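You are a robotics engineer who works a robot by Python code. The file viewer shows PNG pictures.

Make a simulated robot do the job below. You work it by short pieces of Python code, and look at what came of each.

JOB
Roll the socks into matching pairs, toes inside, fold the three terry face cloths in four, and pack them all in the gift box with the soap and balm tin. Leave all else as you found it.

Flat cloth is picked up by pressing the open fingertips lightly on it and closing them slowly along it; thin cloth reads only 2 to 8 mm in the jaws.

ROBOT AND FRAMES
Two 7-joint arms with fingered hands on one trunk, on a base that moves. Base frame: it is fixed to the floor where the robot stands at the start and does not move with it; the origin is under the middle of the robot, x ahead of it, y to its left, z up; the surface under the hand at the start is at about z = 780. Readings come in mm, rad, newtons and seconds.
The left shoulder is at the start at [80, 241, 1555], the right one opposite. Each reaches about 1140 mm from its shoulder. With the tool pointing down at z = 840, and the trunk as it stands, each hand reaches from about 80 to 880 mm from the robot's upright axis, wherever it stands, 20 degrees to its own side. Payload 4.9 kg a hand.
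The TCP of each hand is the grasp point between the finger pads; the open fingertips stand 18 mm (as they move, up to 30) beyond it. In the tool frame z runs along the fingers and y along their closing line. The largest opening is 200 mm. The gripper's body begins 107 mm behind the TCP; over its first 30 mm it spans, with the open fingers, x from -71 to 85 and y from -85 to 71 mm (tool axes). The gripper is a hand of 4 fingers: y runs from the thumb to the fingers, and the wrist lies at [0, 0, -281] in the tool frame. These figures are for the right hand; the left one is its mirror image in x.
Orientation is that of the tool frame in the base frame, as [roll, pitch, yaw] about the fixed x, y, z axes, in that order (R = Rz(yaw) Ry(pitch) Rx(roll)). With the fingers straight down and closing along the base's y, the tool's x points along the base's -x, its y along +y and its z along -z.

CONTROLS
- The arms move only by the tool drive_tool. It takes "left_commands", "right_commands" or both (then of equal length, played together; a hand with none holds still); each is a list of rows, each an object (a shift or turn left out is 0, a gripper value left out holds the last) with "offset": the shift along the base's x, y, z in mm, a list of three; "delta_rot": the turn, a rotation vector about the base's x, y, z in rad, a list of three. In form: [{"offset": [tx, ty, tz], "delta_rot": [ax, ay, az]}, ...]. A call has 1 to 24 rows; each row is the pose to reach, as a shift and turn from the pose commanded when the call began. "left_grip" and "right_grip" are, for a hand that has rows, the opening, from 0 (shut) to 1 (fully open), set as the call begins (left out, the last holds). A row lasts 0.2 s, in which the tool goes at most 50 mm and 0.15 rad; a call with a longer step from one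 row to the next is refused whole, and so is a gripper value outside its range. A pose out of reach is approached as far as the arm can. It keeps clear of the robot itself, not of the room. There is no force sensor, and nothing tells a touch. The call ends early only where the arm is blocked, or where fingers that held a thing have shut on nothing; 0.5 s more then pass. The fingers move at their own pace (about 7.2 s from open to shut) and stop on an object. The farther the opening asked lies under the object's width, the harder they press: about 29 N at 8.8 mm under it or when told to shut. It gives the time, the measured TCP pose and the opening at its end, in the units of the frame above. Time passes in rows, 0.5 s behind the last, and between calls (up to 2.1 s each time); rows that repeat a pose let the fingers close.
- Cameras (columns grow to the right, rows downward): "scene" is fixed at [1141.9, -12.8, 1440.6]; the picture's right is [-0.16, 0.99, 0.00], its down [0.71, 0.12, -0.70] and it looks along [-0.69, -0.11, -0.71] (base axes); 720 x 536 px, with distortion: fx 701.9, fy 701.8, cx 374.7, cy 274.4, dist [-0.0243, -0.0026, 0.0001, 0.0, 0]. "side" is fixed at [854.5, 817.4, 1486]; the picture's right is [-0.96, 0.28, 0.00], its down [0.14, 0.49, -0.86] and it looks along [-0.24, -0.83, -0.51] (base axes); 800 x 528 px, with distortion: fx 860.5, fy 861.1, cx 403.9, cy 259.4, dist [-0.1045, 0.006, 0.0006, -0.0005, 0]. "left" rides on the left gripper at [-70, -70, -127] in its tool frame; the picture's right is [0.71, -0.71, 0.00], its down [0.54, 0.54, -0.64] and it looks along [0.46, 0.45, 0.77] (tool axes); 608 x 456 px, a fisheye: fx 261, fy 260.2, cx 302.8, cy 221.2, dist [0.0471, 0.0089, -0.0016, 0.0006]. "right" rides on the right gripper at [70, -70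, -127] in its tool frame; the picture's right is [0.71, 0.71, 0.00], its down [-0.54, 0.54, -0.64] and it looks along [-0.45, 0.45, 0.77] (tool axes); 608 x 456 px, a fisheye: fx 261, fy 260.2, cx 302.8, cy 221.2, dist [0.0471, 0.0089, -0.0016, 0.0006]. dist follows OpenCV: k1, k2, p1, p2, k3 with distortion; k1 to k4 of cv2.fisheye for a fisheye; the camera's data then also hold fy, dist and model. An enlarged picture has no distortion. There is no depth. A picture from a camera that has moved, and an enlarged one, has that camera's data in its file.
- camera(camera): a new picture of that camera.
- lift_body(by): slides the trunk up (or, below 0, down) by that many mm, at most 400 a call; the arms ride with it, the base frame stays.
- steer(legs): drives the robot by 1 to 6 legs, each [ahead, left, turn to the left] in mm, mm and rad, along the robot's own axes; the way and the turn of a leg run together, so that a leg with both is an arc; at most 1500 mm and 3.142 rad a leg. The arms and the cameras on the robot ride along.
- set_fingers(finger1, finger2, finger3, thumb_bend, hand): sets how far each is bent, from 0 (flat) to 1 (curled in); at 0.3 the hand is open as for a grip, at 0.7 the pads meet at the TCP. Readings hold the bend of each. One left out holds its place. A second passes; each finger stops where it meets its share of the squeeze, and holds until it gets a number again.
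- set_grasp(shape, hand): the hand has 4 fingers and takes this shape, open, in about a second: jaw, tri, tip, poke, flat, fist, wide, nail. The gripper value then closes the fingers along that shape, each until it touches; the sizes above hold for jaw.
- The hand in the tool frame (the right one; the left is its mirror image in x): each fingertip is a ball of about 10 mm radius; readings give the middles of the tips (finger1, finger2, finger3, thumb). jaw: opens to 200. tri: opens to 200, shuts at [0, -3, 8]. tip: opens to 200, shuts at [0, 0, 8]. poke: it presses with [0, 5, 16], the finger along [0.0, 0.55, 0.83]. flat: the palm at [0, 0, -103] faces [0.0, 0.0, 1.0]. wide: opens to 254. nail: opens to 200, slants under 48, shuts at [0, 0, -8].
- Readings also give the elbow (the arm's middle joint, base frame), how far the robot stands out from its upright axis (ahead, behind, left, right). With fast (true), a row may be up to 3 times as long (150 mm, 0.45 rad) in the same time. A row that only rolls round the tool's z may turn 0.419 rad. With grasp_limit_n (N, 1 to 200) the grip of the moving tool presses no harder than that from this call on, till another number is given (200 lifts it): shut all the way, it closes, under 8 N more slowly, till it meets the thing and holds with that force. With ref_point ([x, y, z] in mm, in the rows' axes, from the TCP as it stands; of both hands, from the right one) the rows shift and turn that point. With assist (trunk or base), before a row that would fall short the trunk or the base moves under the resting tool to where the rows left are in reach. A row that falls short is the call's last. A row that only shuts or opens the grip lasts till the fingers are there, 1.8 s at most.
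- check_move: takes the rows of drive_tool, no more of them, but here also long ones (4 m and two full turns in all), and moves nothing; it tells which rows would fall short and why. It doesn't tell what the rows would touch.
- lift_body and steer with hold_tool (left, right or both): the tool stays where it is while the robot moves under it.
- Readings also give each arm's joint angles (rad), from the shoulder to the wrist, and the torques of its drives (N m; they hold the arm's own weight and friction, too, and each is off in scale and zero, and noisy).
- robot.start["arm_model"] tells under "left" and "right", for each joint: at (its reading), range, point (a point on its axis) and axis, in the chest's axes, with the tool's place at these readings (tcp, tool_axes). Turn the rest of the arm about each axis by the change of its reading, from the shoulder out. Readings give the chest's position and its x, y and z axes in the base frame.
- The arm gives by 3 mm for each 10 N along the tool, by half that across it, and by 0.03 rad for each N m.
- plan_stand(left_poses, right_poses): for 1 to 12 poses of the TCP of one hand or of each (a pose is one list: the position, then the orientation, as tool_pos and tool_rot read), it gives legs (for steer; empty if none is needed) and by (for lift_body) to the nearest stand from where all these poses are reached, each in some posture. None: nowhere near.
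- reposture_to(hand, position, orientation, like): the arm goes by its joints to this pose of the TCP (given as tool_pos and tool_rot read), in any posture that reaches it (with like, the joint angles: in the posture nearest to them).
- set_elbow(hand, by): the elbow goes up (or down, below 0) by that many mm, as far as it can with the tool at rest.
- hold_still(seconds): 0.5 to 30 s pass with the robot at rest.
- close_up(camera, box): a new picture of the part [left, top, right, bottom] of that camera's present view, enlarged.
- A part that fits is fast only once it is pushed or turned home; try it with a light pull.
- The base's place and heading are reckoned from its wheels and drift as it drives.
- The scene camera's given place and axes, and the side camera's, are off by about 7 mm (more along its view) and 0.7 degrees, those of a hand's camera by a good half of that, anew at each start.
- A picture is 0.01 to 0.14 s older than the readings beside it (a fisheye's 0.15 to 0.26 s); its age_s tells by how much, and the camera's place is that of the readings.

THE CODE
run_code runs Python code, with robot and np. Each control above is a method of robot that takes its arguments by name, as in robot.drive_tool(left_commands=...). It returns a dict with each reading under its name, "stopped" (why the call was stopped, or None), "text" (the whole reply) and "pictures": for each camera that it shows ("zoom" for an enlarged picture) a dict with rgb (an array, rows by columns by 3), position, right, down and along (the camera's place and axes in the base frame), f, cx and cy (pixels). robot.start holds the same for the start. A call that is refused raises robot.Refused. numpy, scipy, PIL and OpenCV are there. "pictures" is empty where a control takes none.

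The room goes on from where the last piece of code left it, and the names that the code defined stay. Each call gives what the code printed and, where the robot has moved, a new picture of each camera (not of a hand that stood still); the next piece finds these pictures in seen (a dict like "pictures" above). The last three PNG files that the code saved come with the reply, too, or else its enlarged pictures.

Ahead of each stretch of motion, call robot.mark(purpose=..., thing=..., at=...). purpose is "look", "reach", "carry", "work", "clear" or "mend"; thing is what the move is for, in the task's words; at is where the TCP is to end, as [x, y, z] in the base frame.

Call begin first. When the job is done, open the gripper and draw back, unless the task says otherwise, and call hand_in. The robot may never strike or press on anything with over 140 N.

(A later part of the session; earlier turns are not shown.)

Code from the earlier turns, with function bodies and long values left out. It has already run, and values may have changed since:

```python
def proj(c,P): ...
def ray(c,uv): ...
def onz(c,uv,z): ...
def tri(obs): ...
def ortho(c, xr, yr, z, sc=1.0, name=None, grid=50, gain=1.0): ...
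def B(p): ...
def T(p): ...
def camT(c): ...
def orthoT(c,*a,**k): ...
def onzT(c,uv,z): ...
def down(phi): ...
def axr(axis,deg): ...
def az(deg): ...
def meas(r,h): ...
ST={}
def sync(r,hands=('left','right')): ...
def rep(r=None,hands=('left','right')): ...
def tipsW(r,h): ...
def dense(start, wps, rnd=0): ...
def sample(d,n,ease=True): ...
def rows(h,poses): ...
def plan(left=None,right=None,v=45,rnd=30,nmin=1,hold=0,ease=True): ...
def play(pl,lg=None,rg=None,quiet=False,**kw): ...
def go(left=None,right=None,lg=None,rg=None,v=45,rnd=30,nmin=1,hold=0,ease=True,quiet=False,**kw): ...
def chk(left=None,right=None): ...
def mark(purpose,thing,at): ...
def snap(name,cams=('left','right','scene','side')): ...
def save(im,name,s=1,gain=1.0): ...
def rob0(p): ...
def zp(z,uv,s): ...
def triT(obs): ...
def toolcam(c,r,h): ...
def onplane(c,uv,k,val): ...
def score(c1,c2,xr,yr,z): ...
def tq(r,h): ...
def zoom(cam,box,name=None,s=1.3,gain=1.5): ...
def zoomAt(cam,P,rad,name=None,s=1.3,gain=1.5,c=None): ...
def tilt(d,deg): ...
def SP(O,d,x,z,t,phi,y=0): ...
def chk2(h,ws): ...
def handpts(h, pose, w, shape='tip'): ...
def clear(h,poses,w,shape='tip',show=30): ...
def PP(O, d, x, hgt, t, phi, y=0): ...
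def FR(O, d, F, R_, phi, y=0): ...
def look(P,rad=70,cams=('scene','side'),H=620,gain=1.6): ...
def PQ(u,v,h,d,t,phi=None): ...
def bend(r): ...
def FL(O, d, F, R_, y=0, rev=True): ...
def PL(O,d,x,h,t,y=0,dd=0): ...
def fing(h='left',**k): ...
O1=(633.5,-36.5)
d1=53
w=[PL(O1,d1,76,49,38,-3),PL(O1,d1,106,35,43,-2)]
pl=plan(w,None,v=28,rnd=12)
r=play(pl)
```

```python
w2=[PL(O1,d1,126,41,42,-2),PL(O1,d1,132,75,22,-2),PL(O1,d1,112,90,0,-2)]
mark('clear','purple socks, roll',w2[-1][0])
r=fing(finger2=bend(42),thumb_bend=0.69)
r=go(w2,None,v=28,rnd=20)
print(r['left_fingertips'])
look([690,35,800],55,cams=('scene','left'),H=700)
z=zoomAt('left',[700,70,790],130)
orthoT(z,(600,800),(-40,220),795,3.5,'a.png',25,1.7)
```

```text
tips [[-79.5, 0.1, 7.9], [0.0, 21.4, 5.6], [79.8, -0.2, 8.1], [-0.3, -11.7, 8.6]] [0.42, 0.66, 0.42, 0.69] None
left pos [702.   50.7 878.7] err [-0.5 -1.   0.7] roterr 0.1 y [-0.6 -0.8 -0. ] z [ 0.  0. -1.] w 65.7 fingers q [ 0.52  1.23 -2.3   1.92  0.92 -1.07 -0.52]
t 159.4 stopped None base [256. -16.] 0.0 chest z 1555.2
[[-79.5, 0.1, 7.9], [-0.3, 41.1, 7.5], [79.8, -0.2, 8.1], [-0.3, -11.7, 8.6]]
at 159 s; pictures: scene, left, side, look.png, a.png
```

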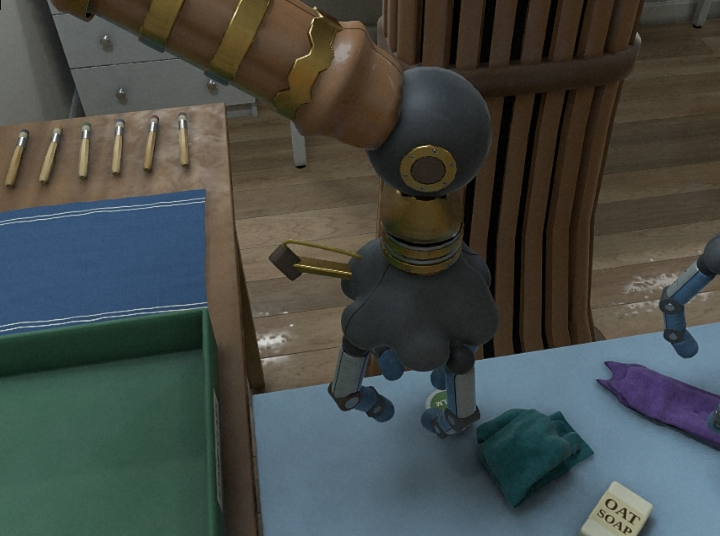

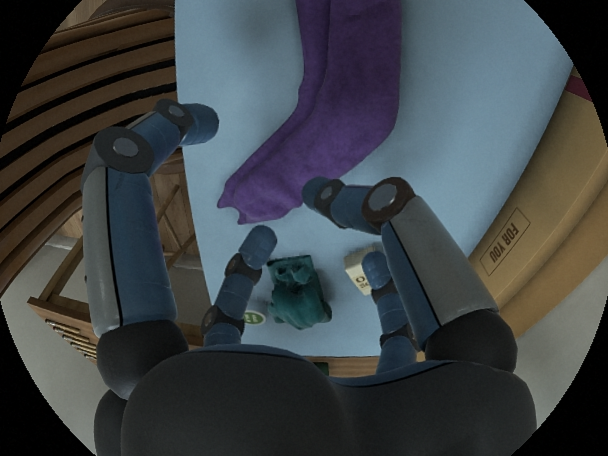

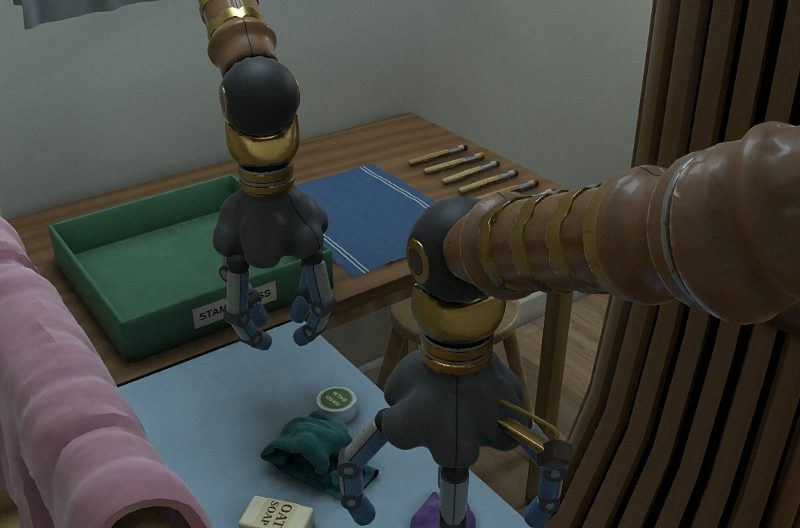

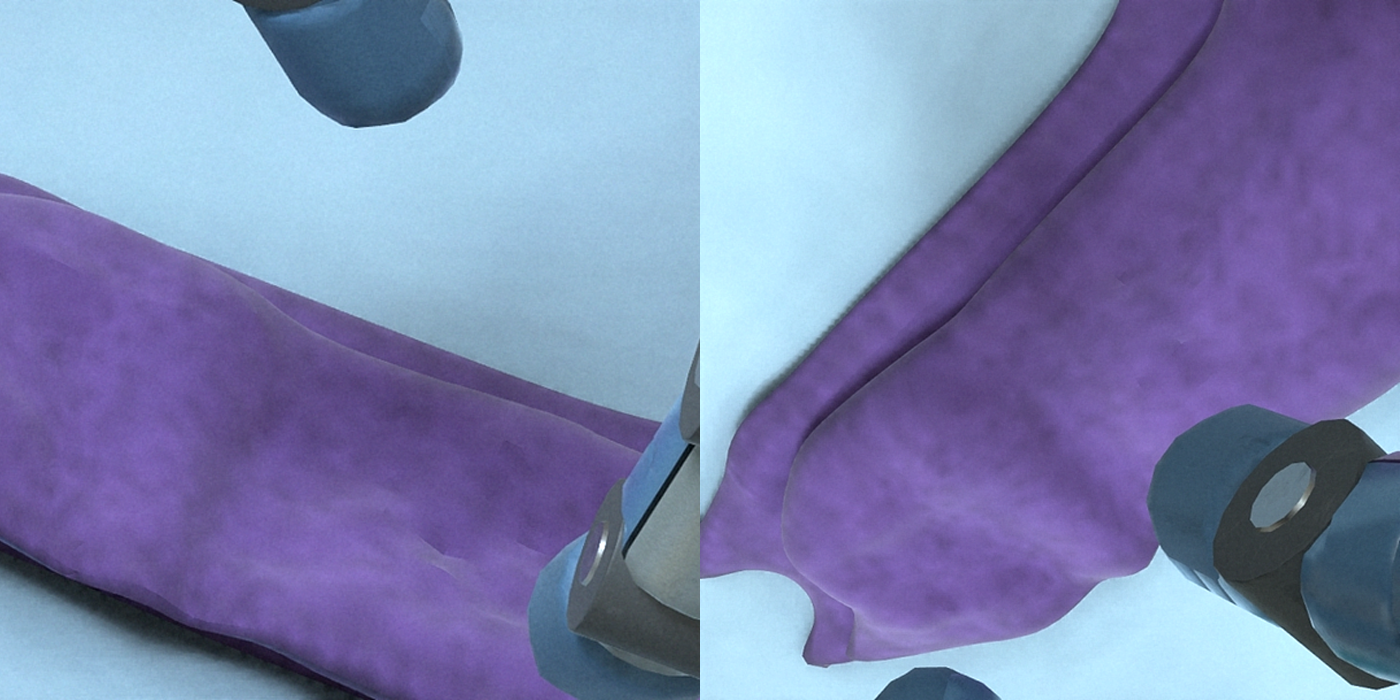

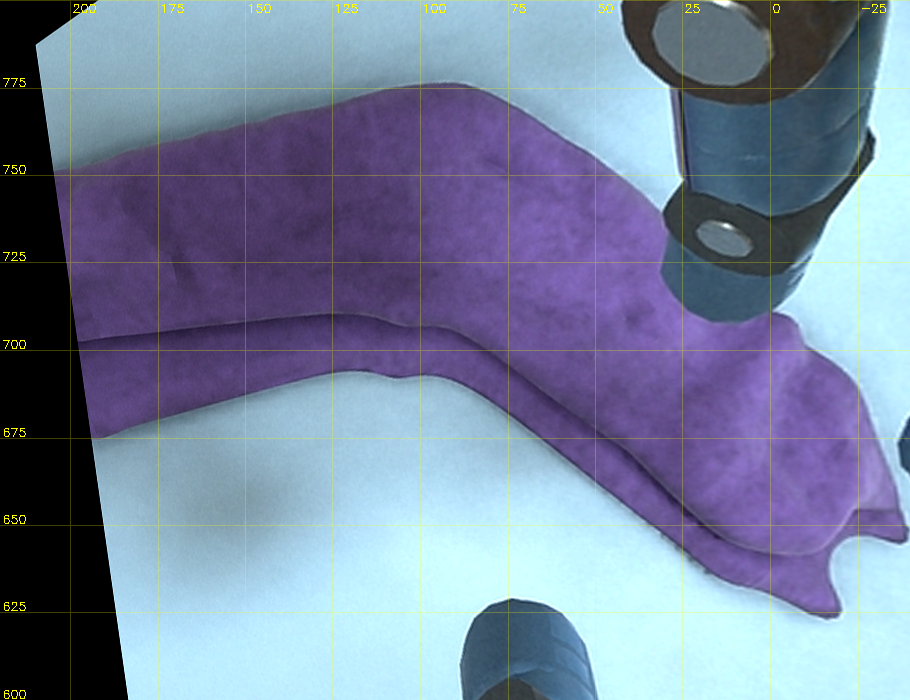

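```python
O1=(632,-39); d1=53
a0,r0=FL(O1,d1,(45,13),(-7,10.3),y=-3); print(r0)
mark('mend','purple socks, toes',a0[0])
r=go([(a0[0]+[4,5,35],a0[1]),a0],None,v=24,rnd=20,grasp_limit_n=20)
r=fing(finger2=0.75,thumb_bend=0.72)
r=robot.hold_still(seconds=1.5); ST['r']=r; print(r['left_fingertips'],r['left_bend'])
look([660,-8,795],50,cams=('scene','right','left'))
```

```text
41.07004897251394
left pos [653.5 -14.9 801.6] err [-1.1 -0.9  1.2] roterr 0.3 y [-0.6  -0.8  -0.05] z [ 0.03  0.04 -1.  ] w 65.7 fingers q [ 0.34  1.05 -2.31  1.75  0.8  -1.11 -0.39]
t 161.0 stopped None base [257. -16.] 0.0 chest z 1554.2
tips [[-79.5, 0.1, 7.9], [-0.3, 26.7, 9.2], [79.8, -0.2, 8.1], [0.5, -2.7, 4.0]] [0.42, 0.63, 0.42, 0.74] None
[[-79.5, 0.1, 7.9], [-1.1, 16.0, 9.4], [79.8, -0.2, 8.1], [-0.2, -1.6, 1.7]] [0.42, 0.67, 0.42, 0.73]
at 164 s; pictures: scene, left, side, look.png
```

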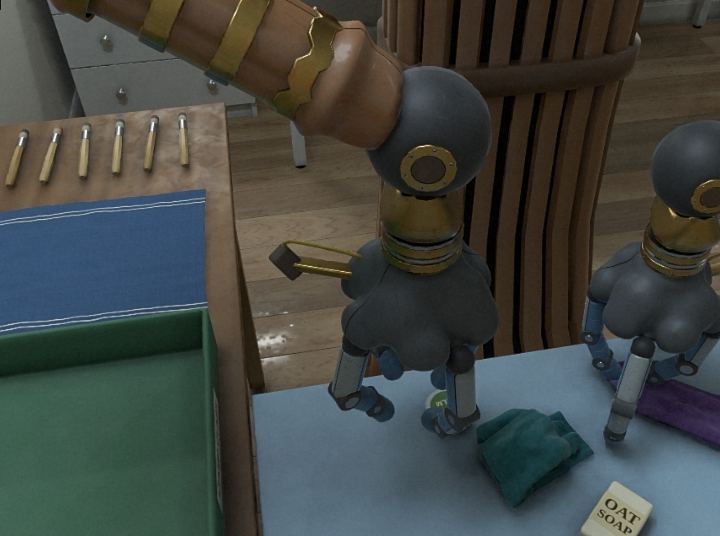

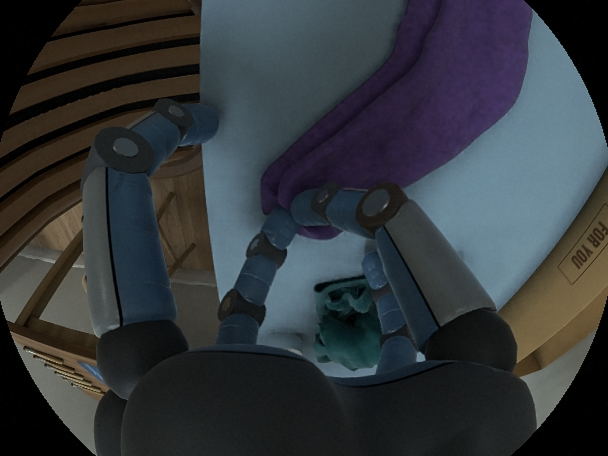

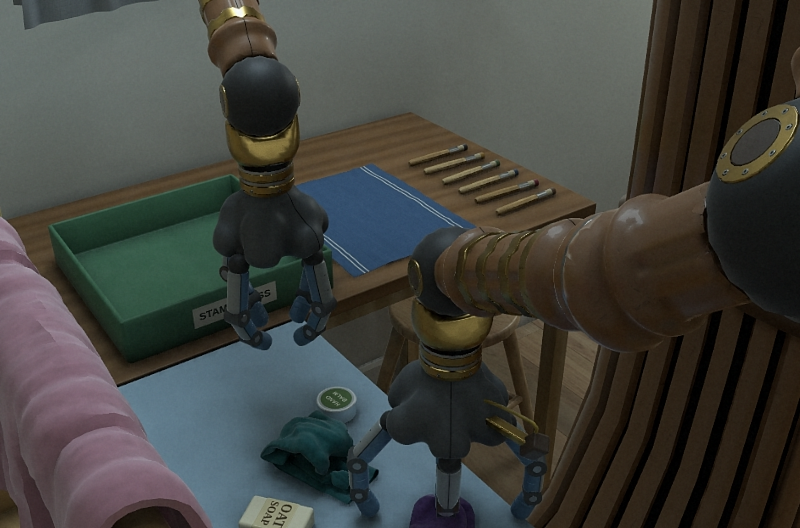

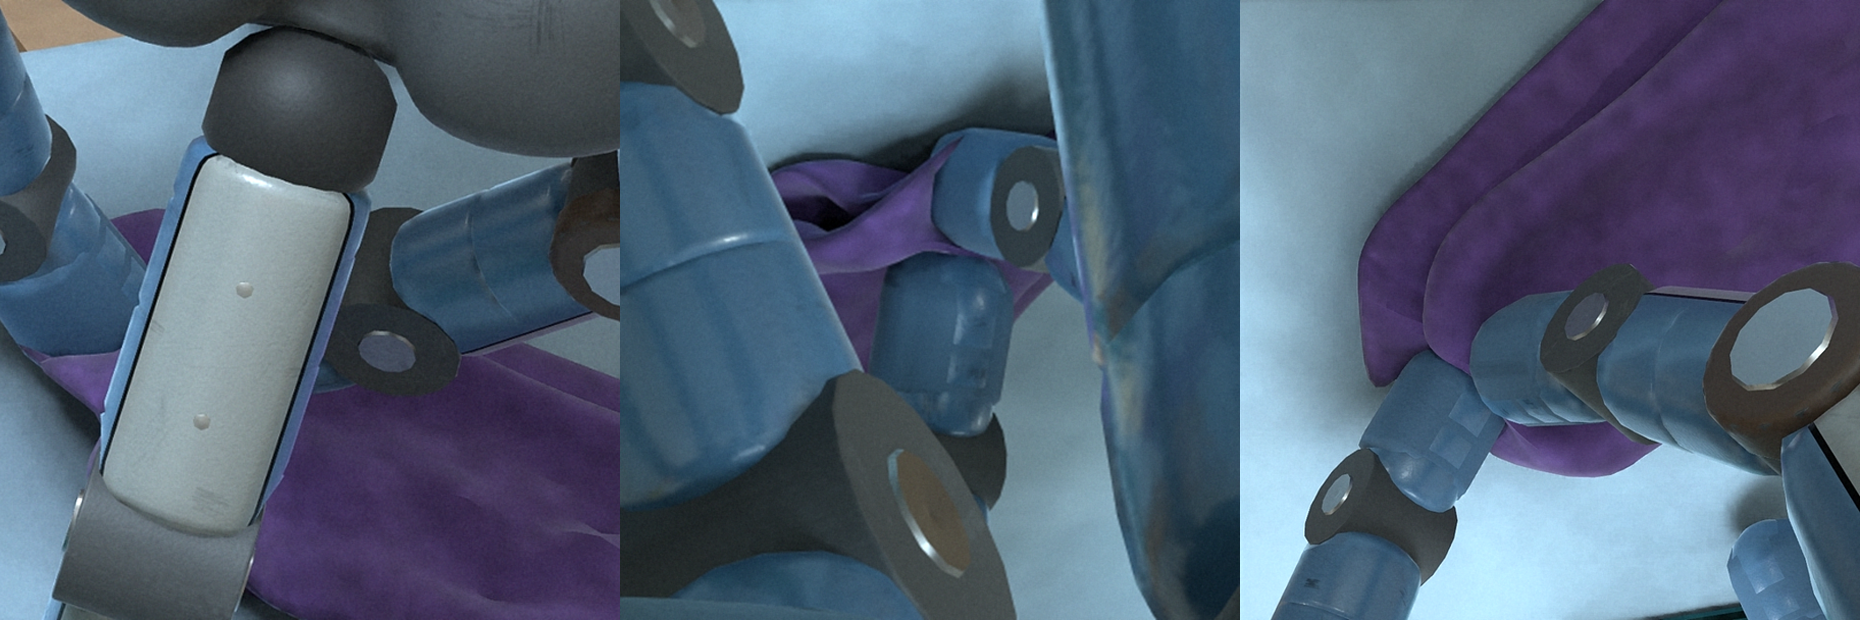

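```python
r=go([PL(O1,d1,38,30,6,-3)],None,v=20)
print(r['left_fingertips'])
look([655,-12,800],50,cams=('scene','right','left'))
```

```text
left pos [657.7 -10.5 818. ] err [-0.  -0.7  0. ] roterr 0.3 y [-0.6  -0.79  0.11] z [-0.06 -0.09 -0.99] w 65.1 fingers q [ 0.45  1.09 -2.31  1.79  0.9  -0.97 -0.52]
t 164.7 stopped None base [257. -16.] 0.0 chest z 1554.0
[[-79.5, 0.1, 7.9], [-1.0, 16.7, 9.7], [79.8, -0.2, 8.1], [-0.2, -1.6, 1.7]]
at 165 s; pictures: scene, left, side, look.png
```

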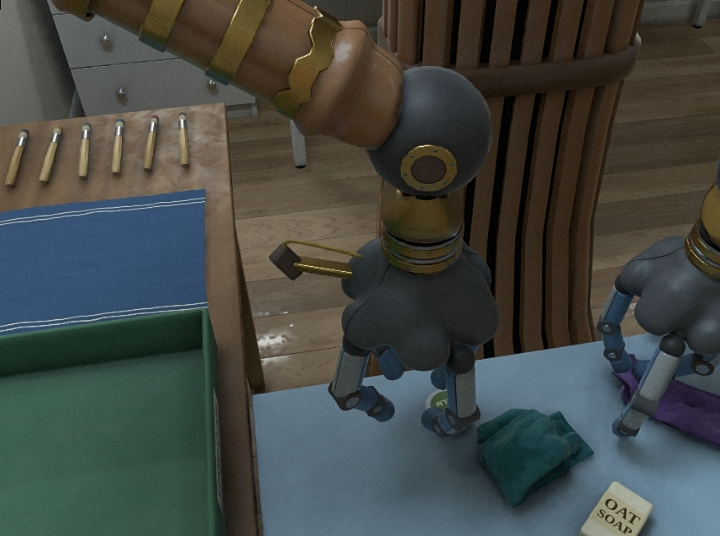

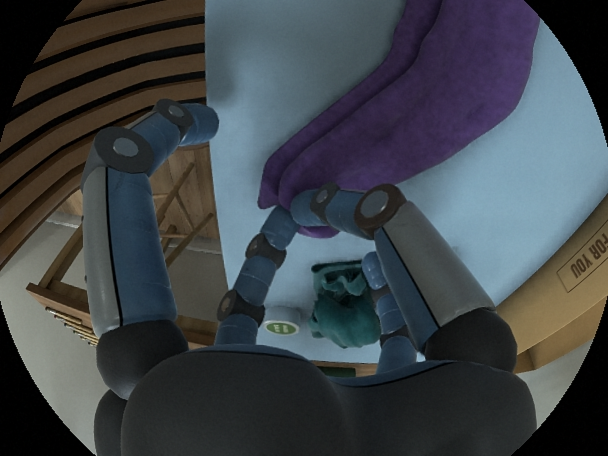

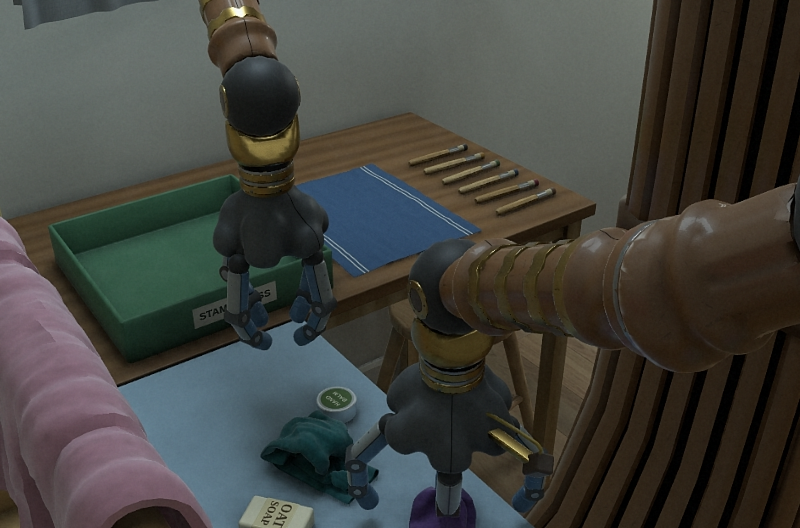

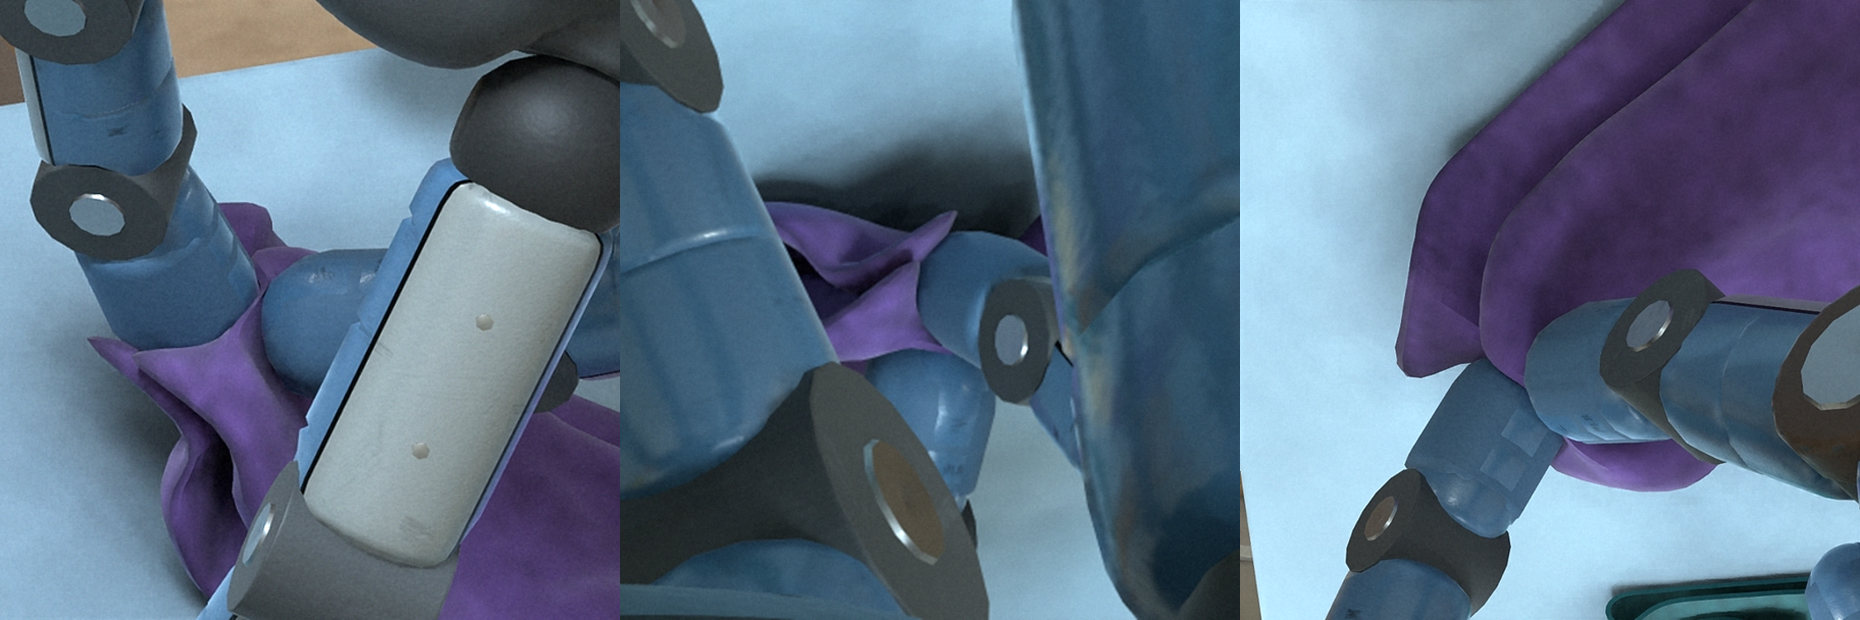

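```python
w=[PL(O1,d1,60,58,20,-3),PL(O1,d1,105,78,36,-2),PL(O1,d1,152,62,43,0),PL(O1,d1,186,36,42,2)]
mark('work','purple socks, roll',w[-1][0])
r=go(w,None,v=34,rnd=25,grasp_limit_n=10)
look([715,75,803],70,cams=('scene','left'),H=700)
```

```text
left pos [744.8 115.1 822.1] err [-0.8  0.1  0.2] roterr 0.5 y [-0.44 -0.59  0.68] z [-0.4  -0.54 -0.74] w 65.2 fingers q [ 0.83  1.   -2.16  1.29  1.97 -1.01 -1.95]
t 167.0 stopped None base [256. -16.] 0.0 chest z 1555.1
at 167 s; pictures: scene, left, side, look.png
```

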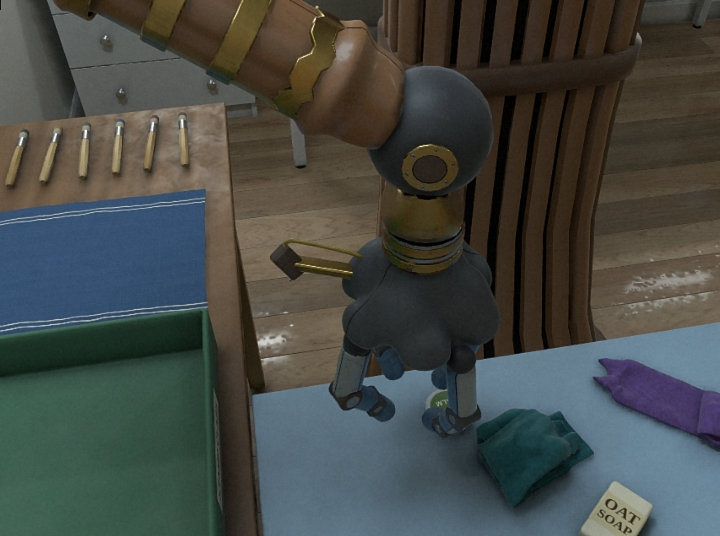

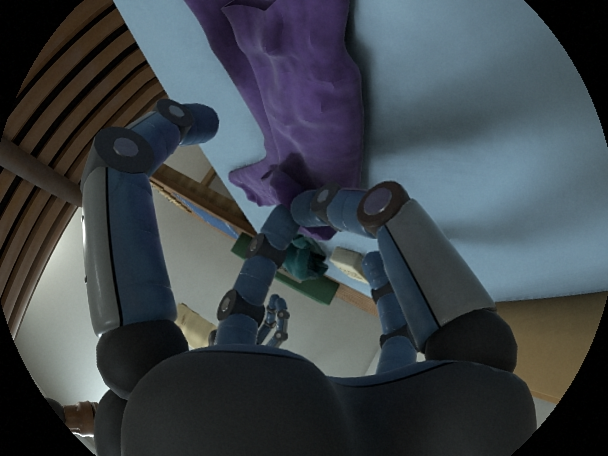

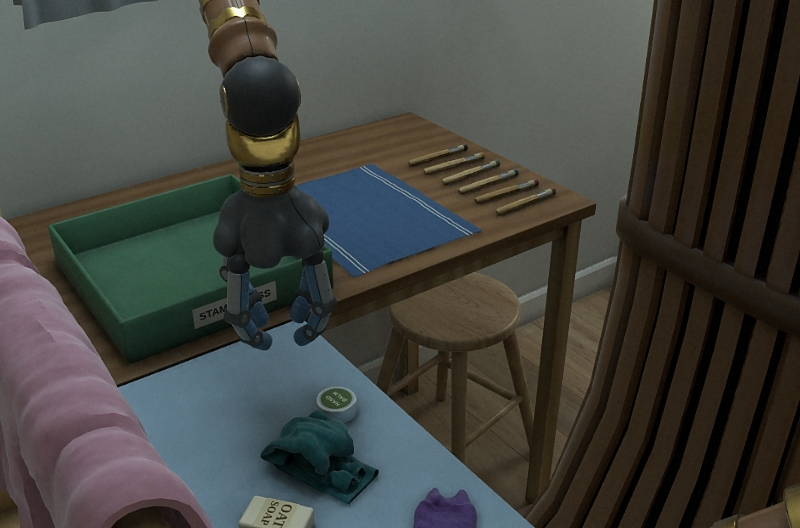

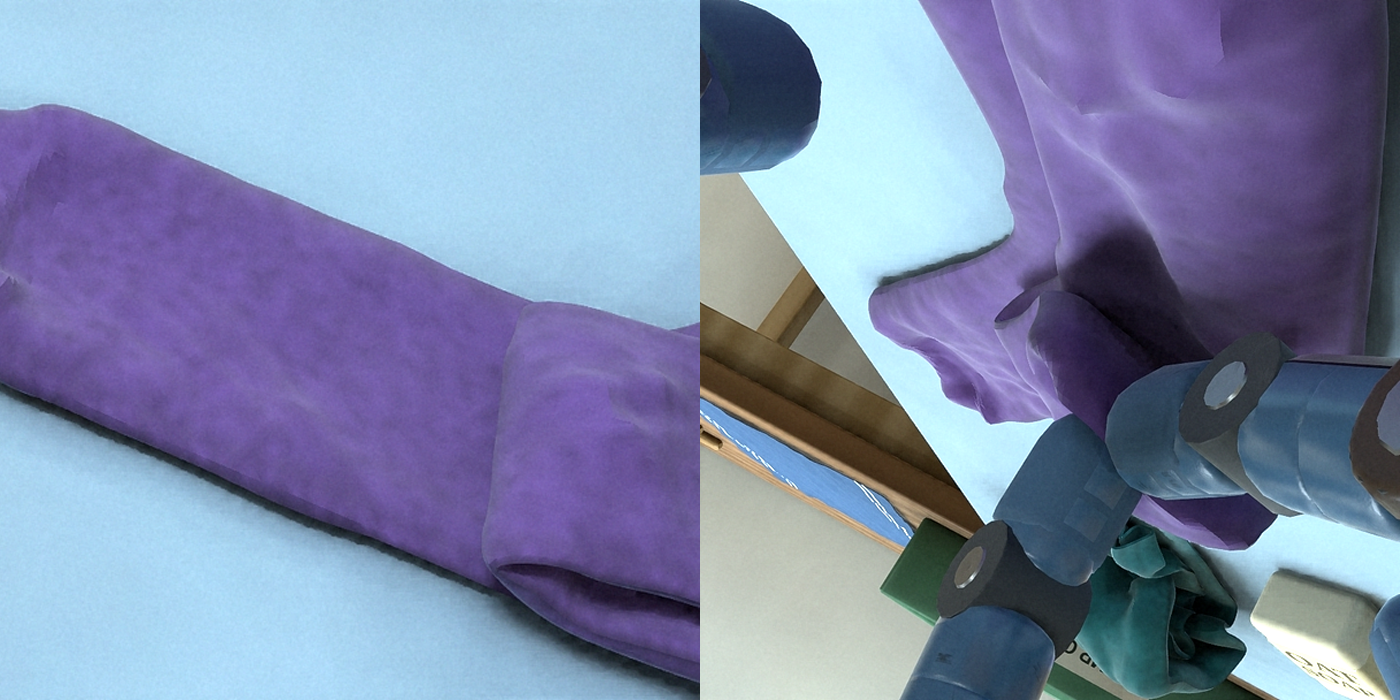

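```python
mark('mend','purple socks, lower toe',[655,-10,802])
r=fing(finger2=bend(47),thumb_bend=0.69)
r=go([PL(O1,d1,206,42,41,2),PL(O1,d1,205,80,25,2),PL(O1,d1,130,95,0,0),PL(O1,d1,55,70,-3,0)],None,v=40,rnd=25)
print(r['left_fingertips'])
z=zoomAt('left',[670,20,790],130)
orthoT(z,(590,790),(-90,170),784,3.5,'a.png',25,1.7)
```

```text
tips [[-79.5, 0.1, 7.9], [0.1, 24.8, 9.4], [79.8, -0.2, 8.1], [-0.6, -4.9, 3.0]] [0.42, 0.64, 0.42, 0.71] None
left pos [664.7   3.7 858.3] err [-0.2 -0.9  0.3] roterr 0.2 y [-0.6  -0.8  -0.05] z [ 0.03  0.04 -1.  ] w 65.7 fingers q [ 0.44  1.1  -2.26  1.9   0.82 -1.21 -0.42]
t 170.8 stopped None base [256. -16.] 0.0 chest z 1554.7
[[-79.5, 0.1, 7.9], [0.4, 46.8, 8.0], [79.8, -0.2, 8.1], [0.7, -11.3, 8.1]]
at 171 s; pictures: scene, left, side, a.png
```

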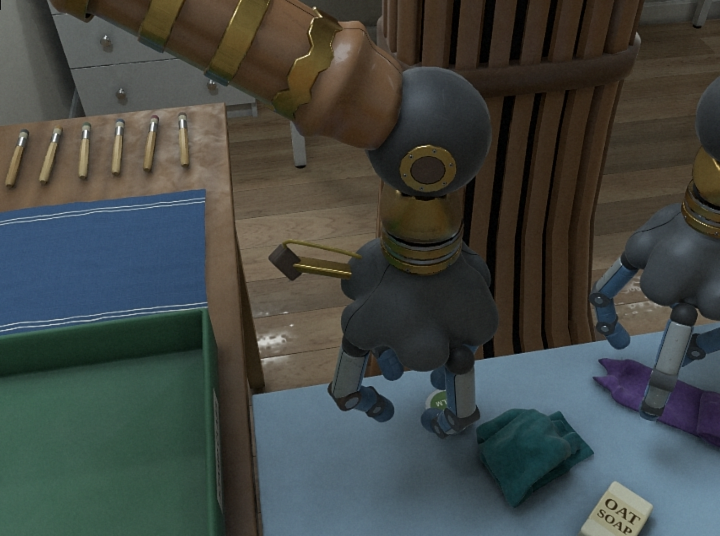

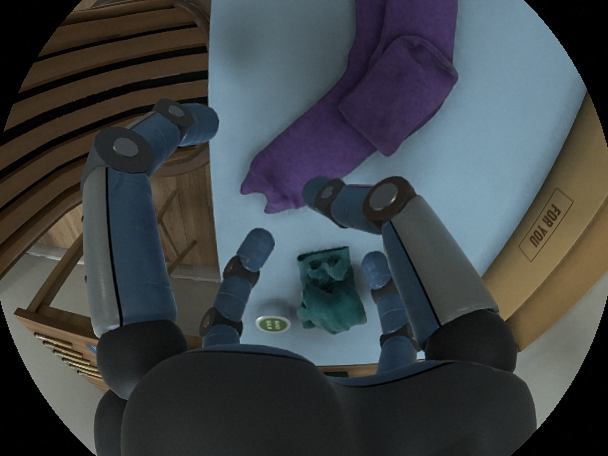

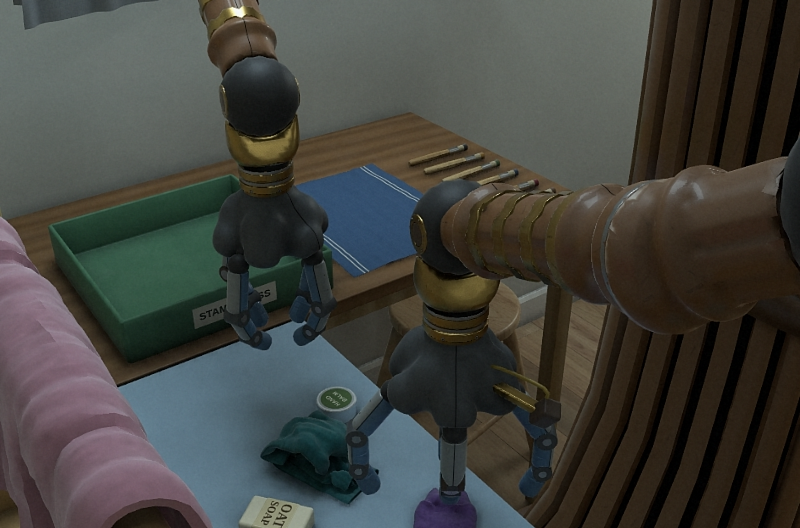

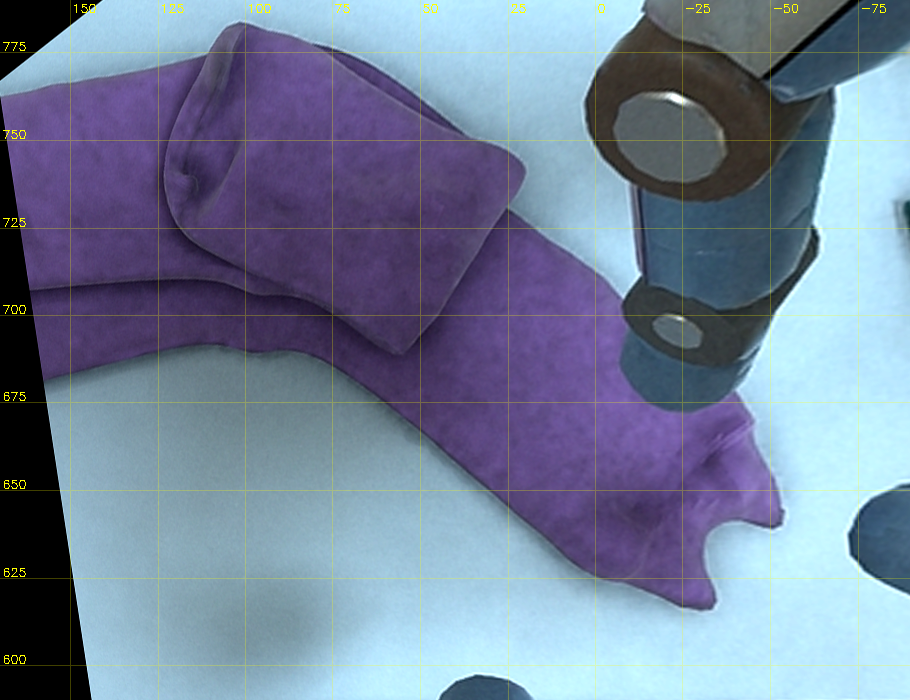

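```python
O1=(628.5,-43); d1=53
a0,r0=FL(O1,d1,(52,12.3),(-6,10.4),y=0); print(r0)
r=go([(a0[0]+[2,2,25],a0[1]),a0],None,v=20,rnd=12,grasp_limit_n=20)
r=fing(finger2=0.74)
r=robot.hold_still(seconds=2.5); ST['r']=r; print(r['left_fingertips'],r['left_bend'])
look([655,-12,795],50,cams=('scene','right','left'))
```

```text
47.031112345017135
left pos [652.9 -11.6 800.8] err [-0.1 -1.1  0.9] roterr 0.2 y [-0.6  -0.8  -0.03] z [ 0.02  0.03 -1.  ] w 65.8 fingers q [ 0.4   1.01 -2.29  1.76  0.77 -1.13 -0.44]
t 172.2 stopped None base [257. -16.] 0.0 chest z 1554.9
tips [[-79.5, 0.1, 7.9], [-0.3, 41.8, 8.4], [79.8, -0.2, 8.1], [0.7, -11.3, 8.1]] [0.42, 0.57, 0.42, 0.69] None
[[-79.5, 0.1, 7.9], [-0.3, 41.8, 8.4], [79.8, -0.2, 8.1], [0.7, -11.3, 8.1]] [0.42, 0.57, 0.42, 0.69]
at 176 s; pictures: scene, left, side, look.png
```

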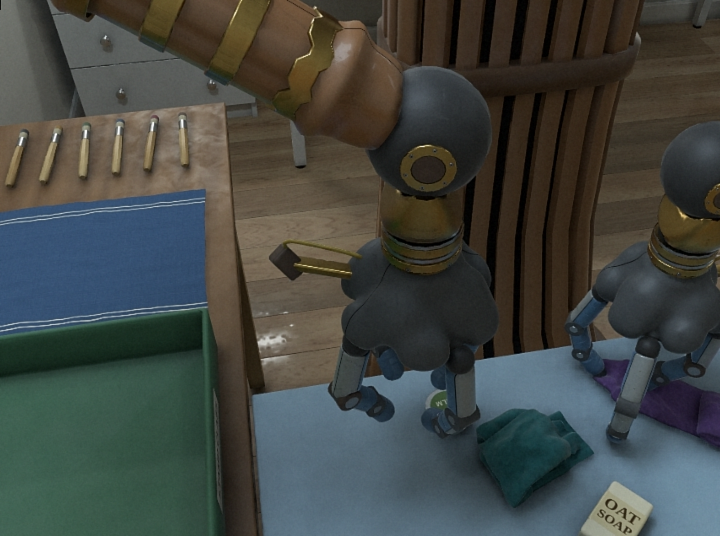

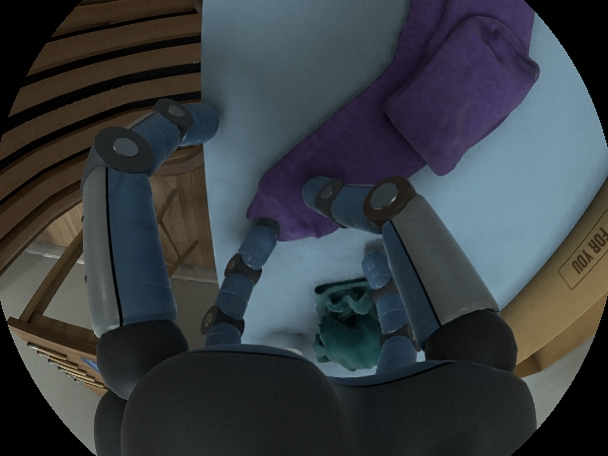

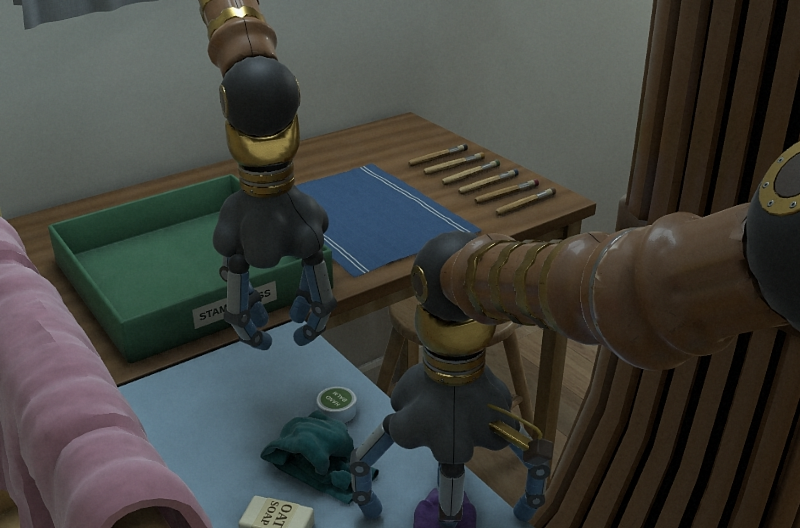

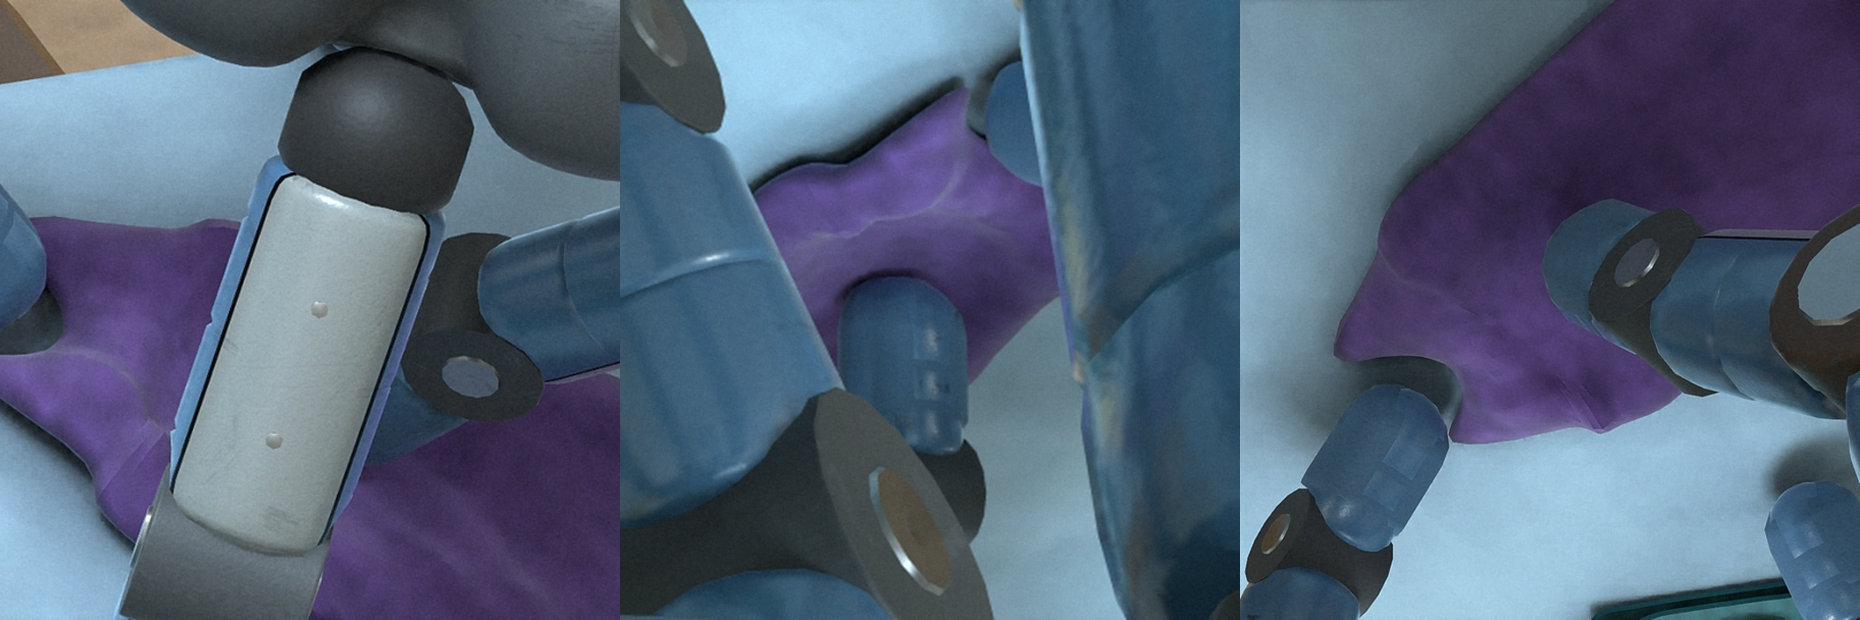

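```python
a1,r1=FL(O1,d1,(52,12.6),(-1,12.2),y=0)
r=go([a1],None,nmin=2,quiet=True); print(r['left_fingertips'])
r=fing(finger2=0.745)
r=robot.hold_still(seconds=1.5); ST['r']=r; print(r['left_fingertips'],r['left_bend']); rep(r,('left',))
look([655,-12,795],50,cams=('scene','right','left'))
```

```text
[[-79.5, 0.1, 7.9], [-0.1, 40.6, 9.2], [79.8, -0.2, 8.1], [0.7, -11.3, 8.1]]
tips [[-79.5, 0.1, 7.9], [-0.1, 27.8, 11.7], [79.8, -0.2, 8.1], [0.7, -11.3, 8.1]] [0.42, 0.62, 0.42, 0.69] None
[[-79.5, 0.1, 7.9], [1.7, 12.2, 8.7], [79.8, -0.2, 8.1], [0.7, -11.3, 8.1]] [0.42, 0.69, 0.42, 0.69]
left pos [652.7 -11.1 800.7] err [-0.5 -0.8  0.2] roterr 0.1 y [-0.6  -0.8  -0.01] z [ 0.    0.01 -1.  ] w 65.7 fingers q [ 0.41  1.02 -2.3   1.76  0.79 -1.1  -0.46]
t 179.0 stopped None base [257. -16.] 0.0 chest z 1554.8
at 179 s; pictures: scene, side, look.png
```

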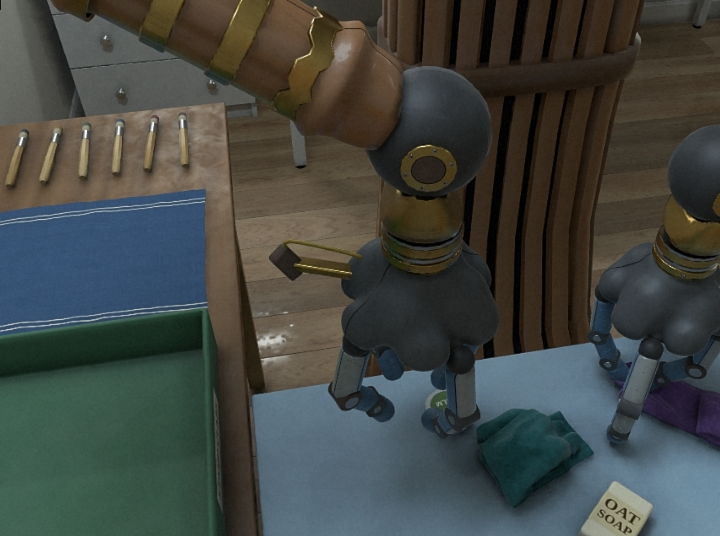

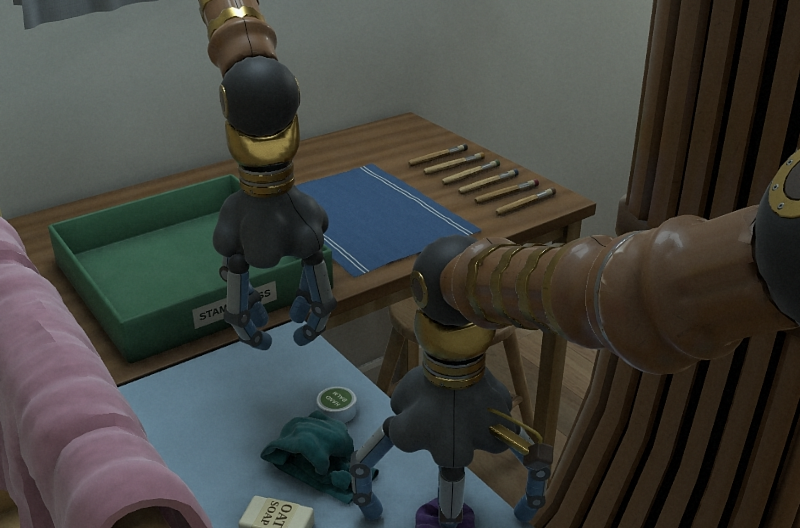

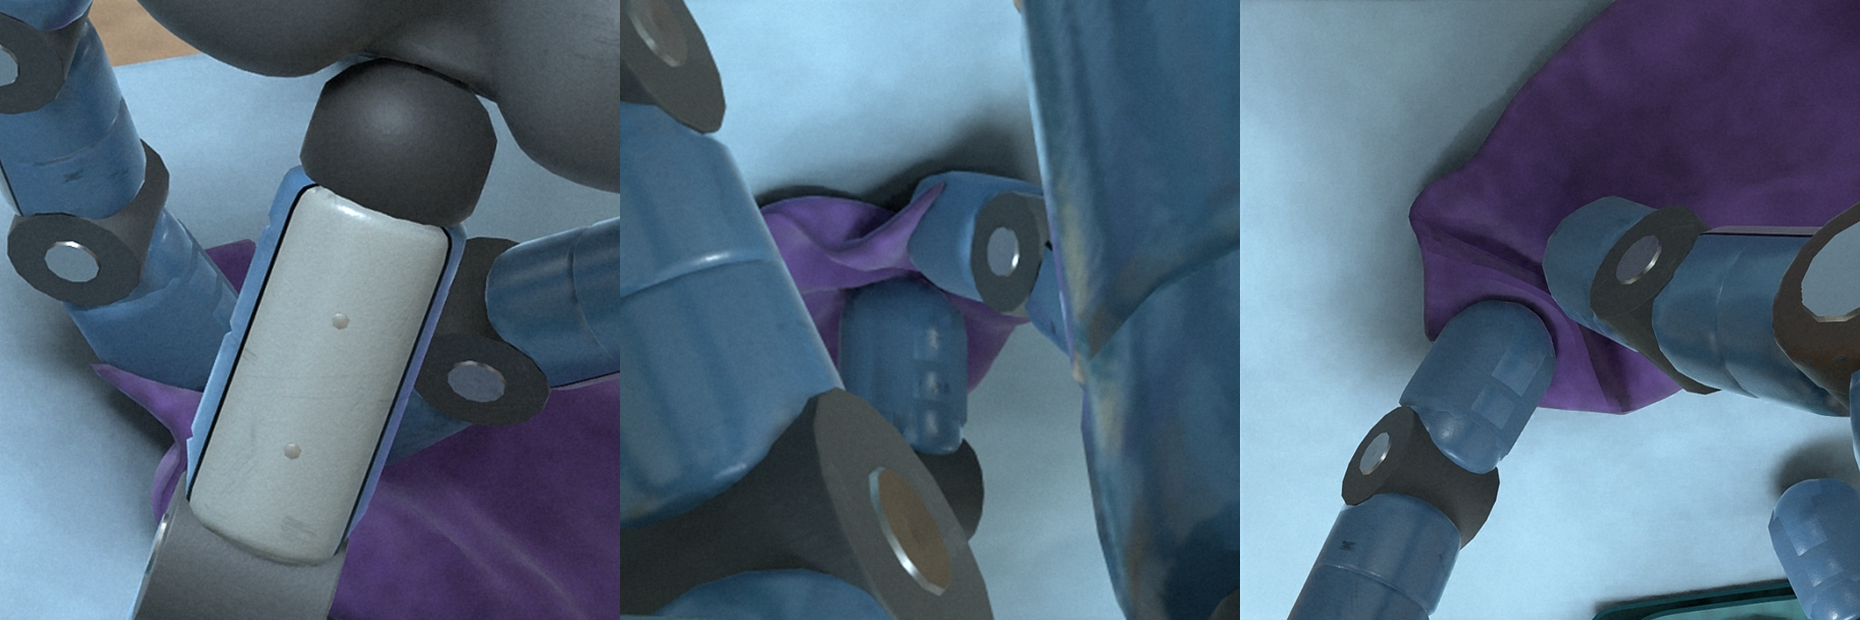

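```python
w=[PL(O1,d1,46,32,8,0),PL(O1,d1,70,62,22,0),PL(O1,d1,112,82,36,-2),PL(O1,d1,156,68,43,-4),PL(O1,d1,184,48,42,-5)]
mark('work','purple socks, roll',w[-1][0])
r=go(w,None,v=32,rnd=25)
print(r['left_fingertips'])
look([715,65,803],70,cams=('scene','left'),H=700)
```

```text
left pos [745.7 105.2 834.2] err [-0.7 -0.   0.3] roterr 0.6 y [-0.44 -0.59  0.68] z [-0.41 -0.54 -0.74] w 65.7 fingers q [ 0.84  0.99 -2.12  1.32  1.92 -1.04 -1.9 ]
t 181.6 stopped None base [257. -16.] 0.0 chest z 1554.9
[[-79.5, 0.1, 7.9], [0.8, 11.5, 8.6], [79.8, -0.2, 8.1], [0.7, -11.3, 8.1]]
at 182 s; pictures: scene, left, side, look.png
```

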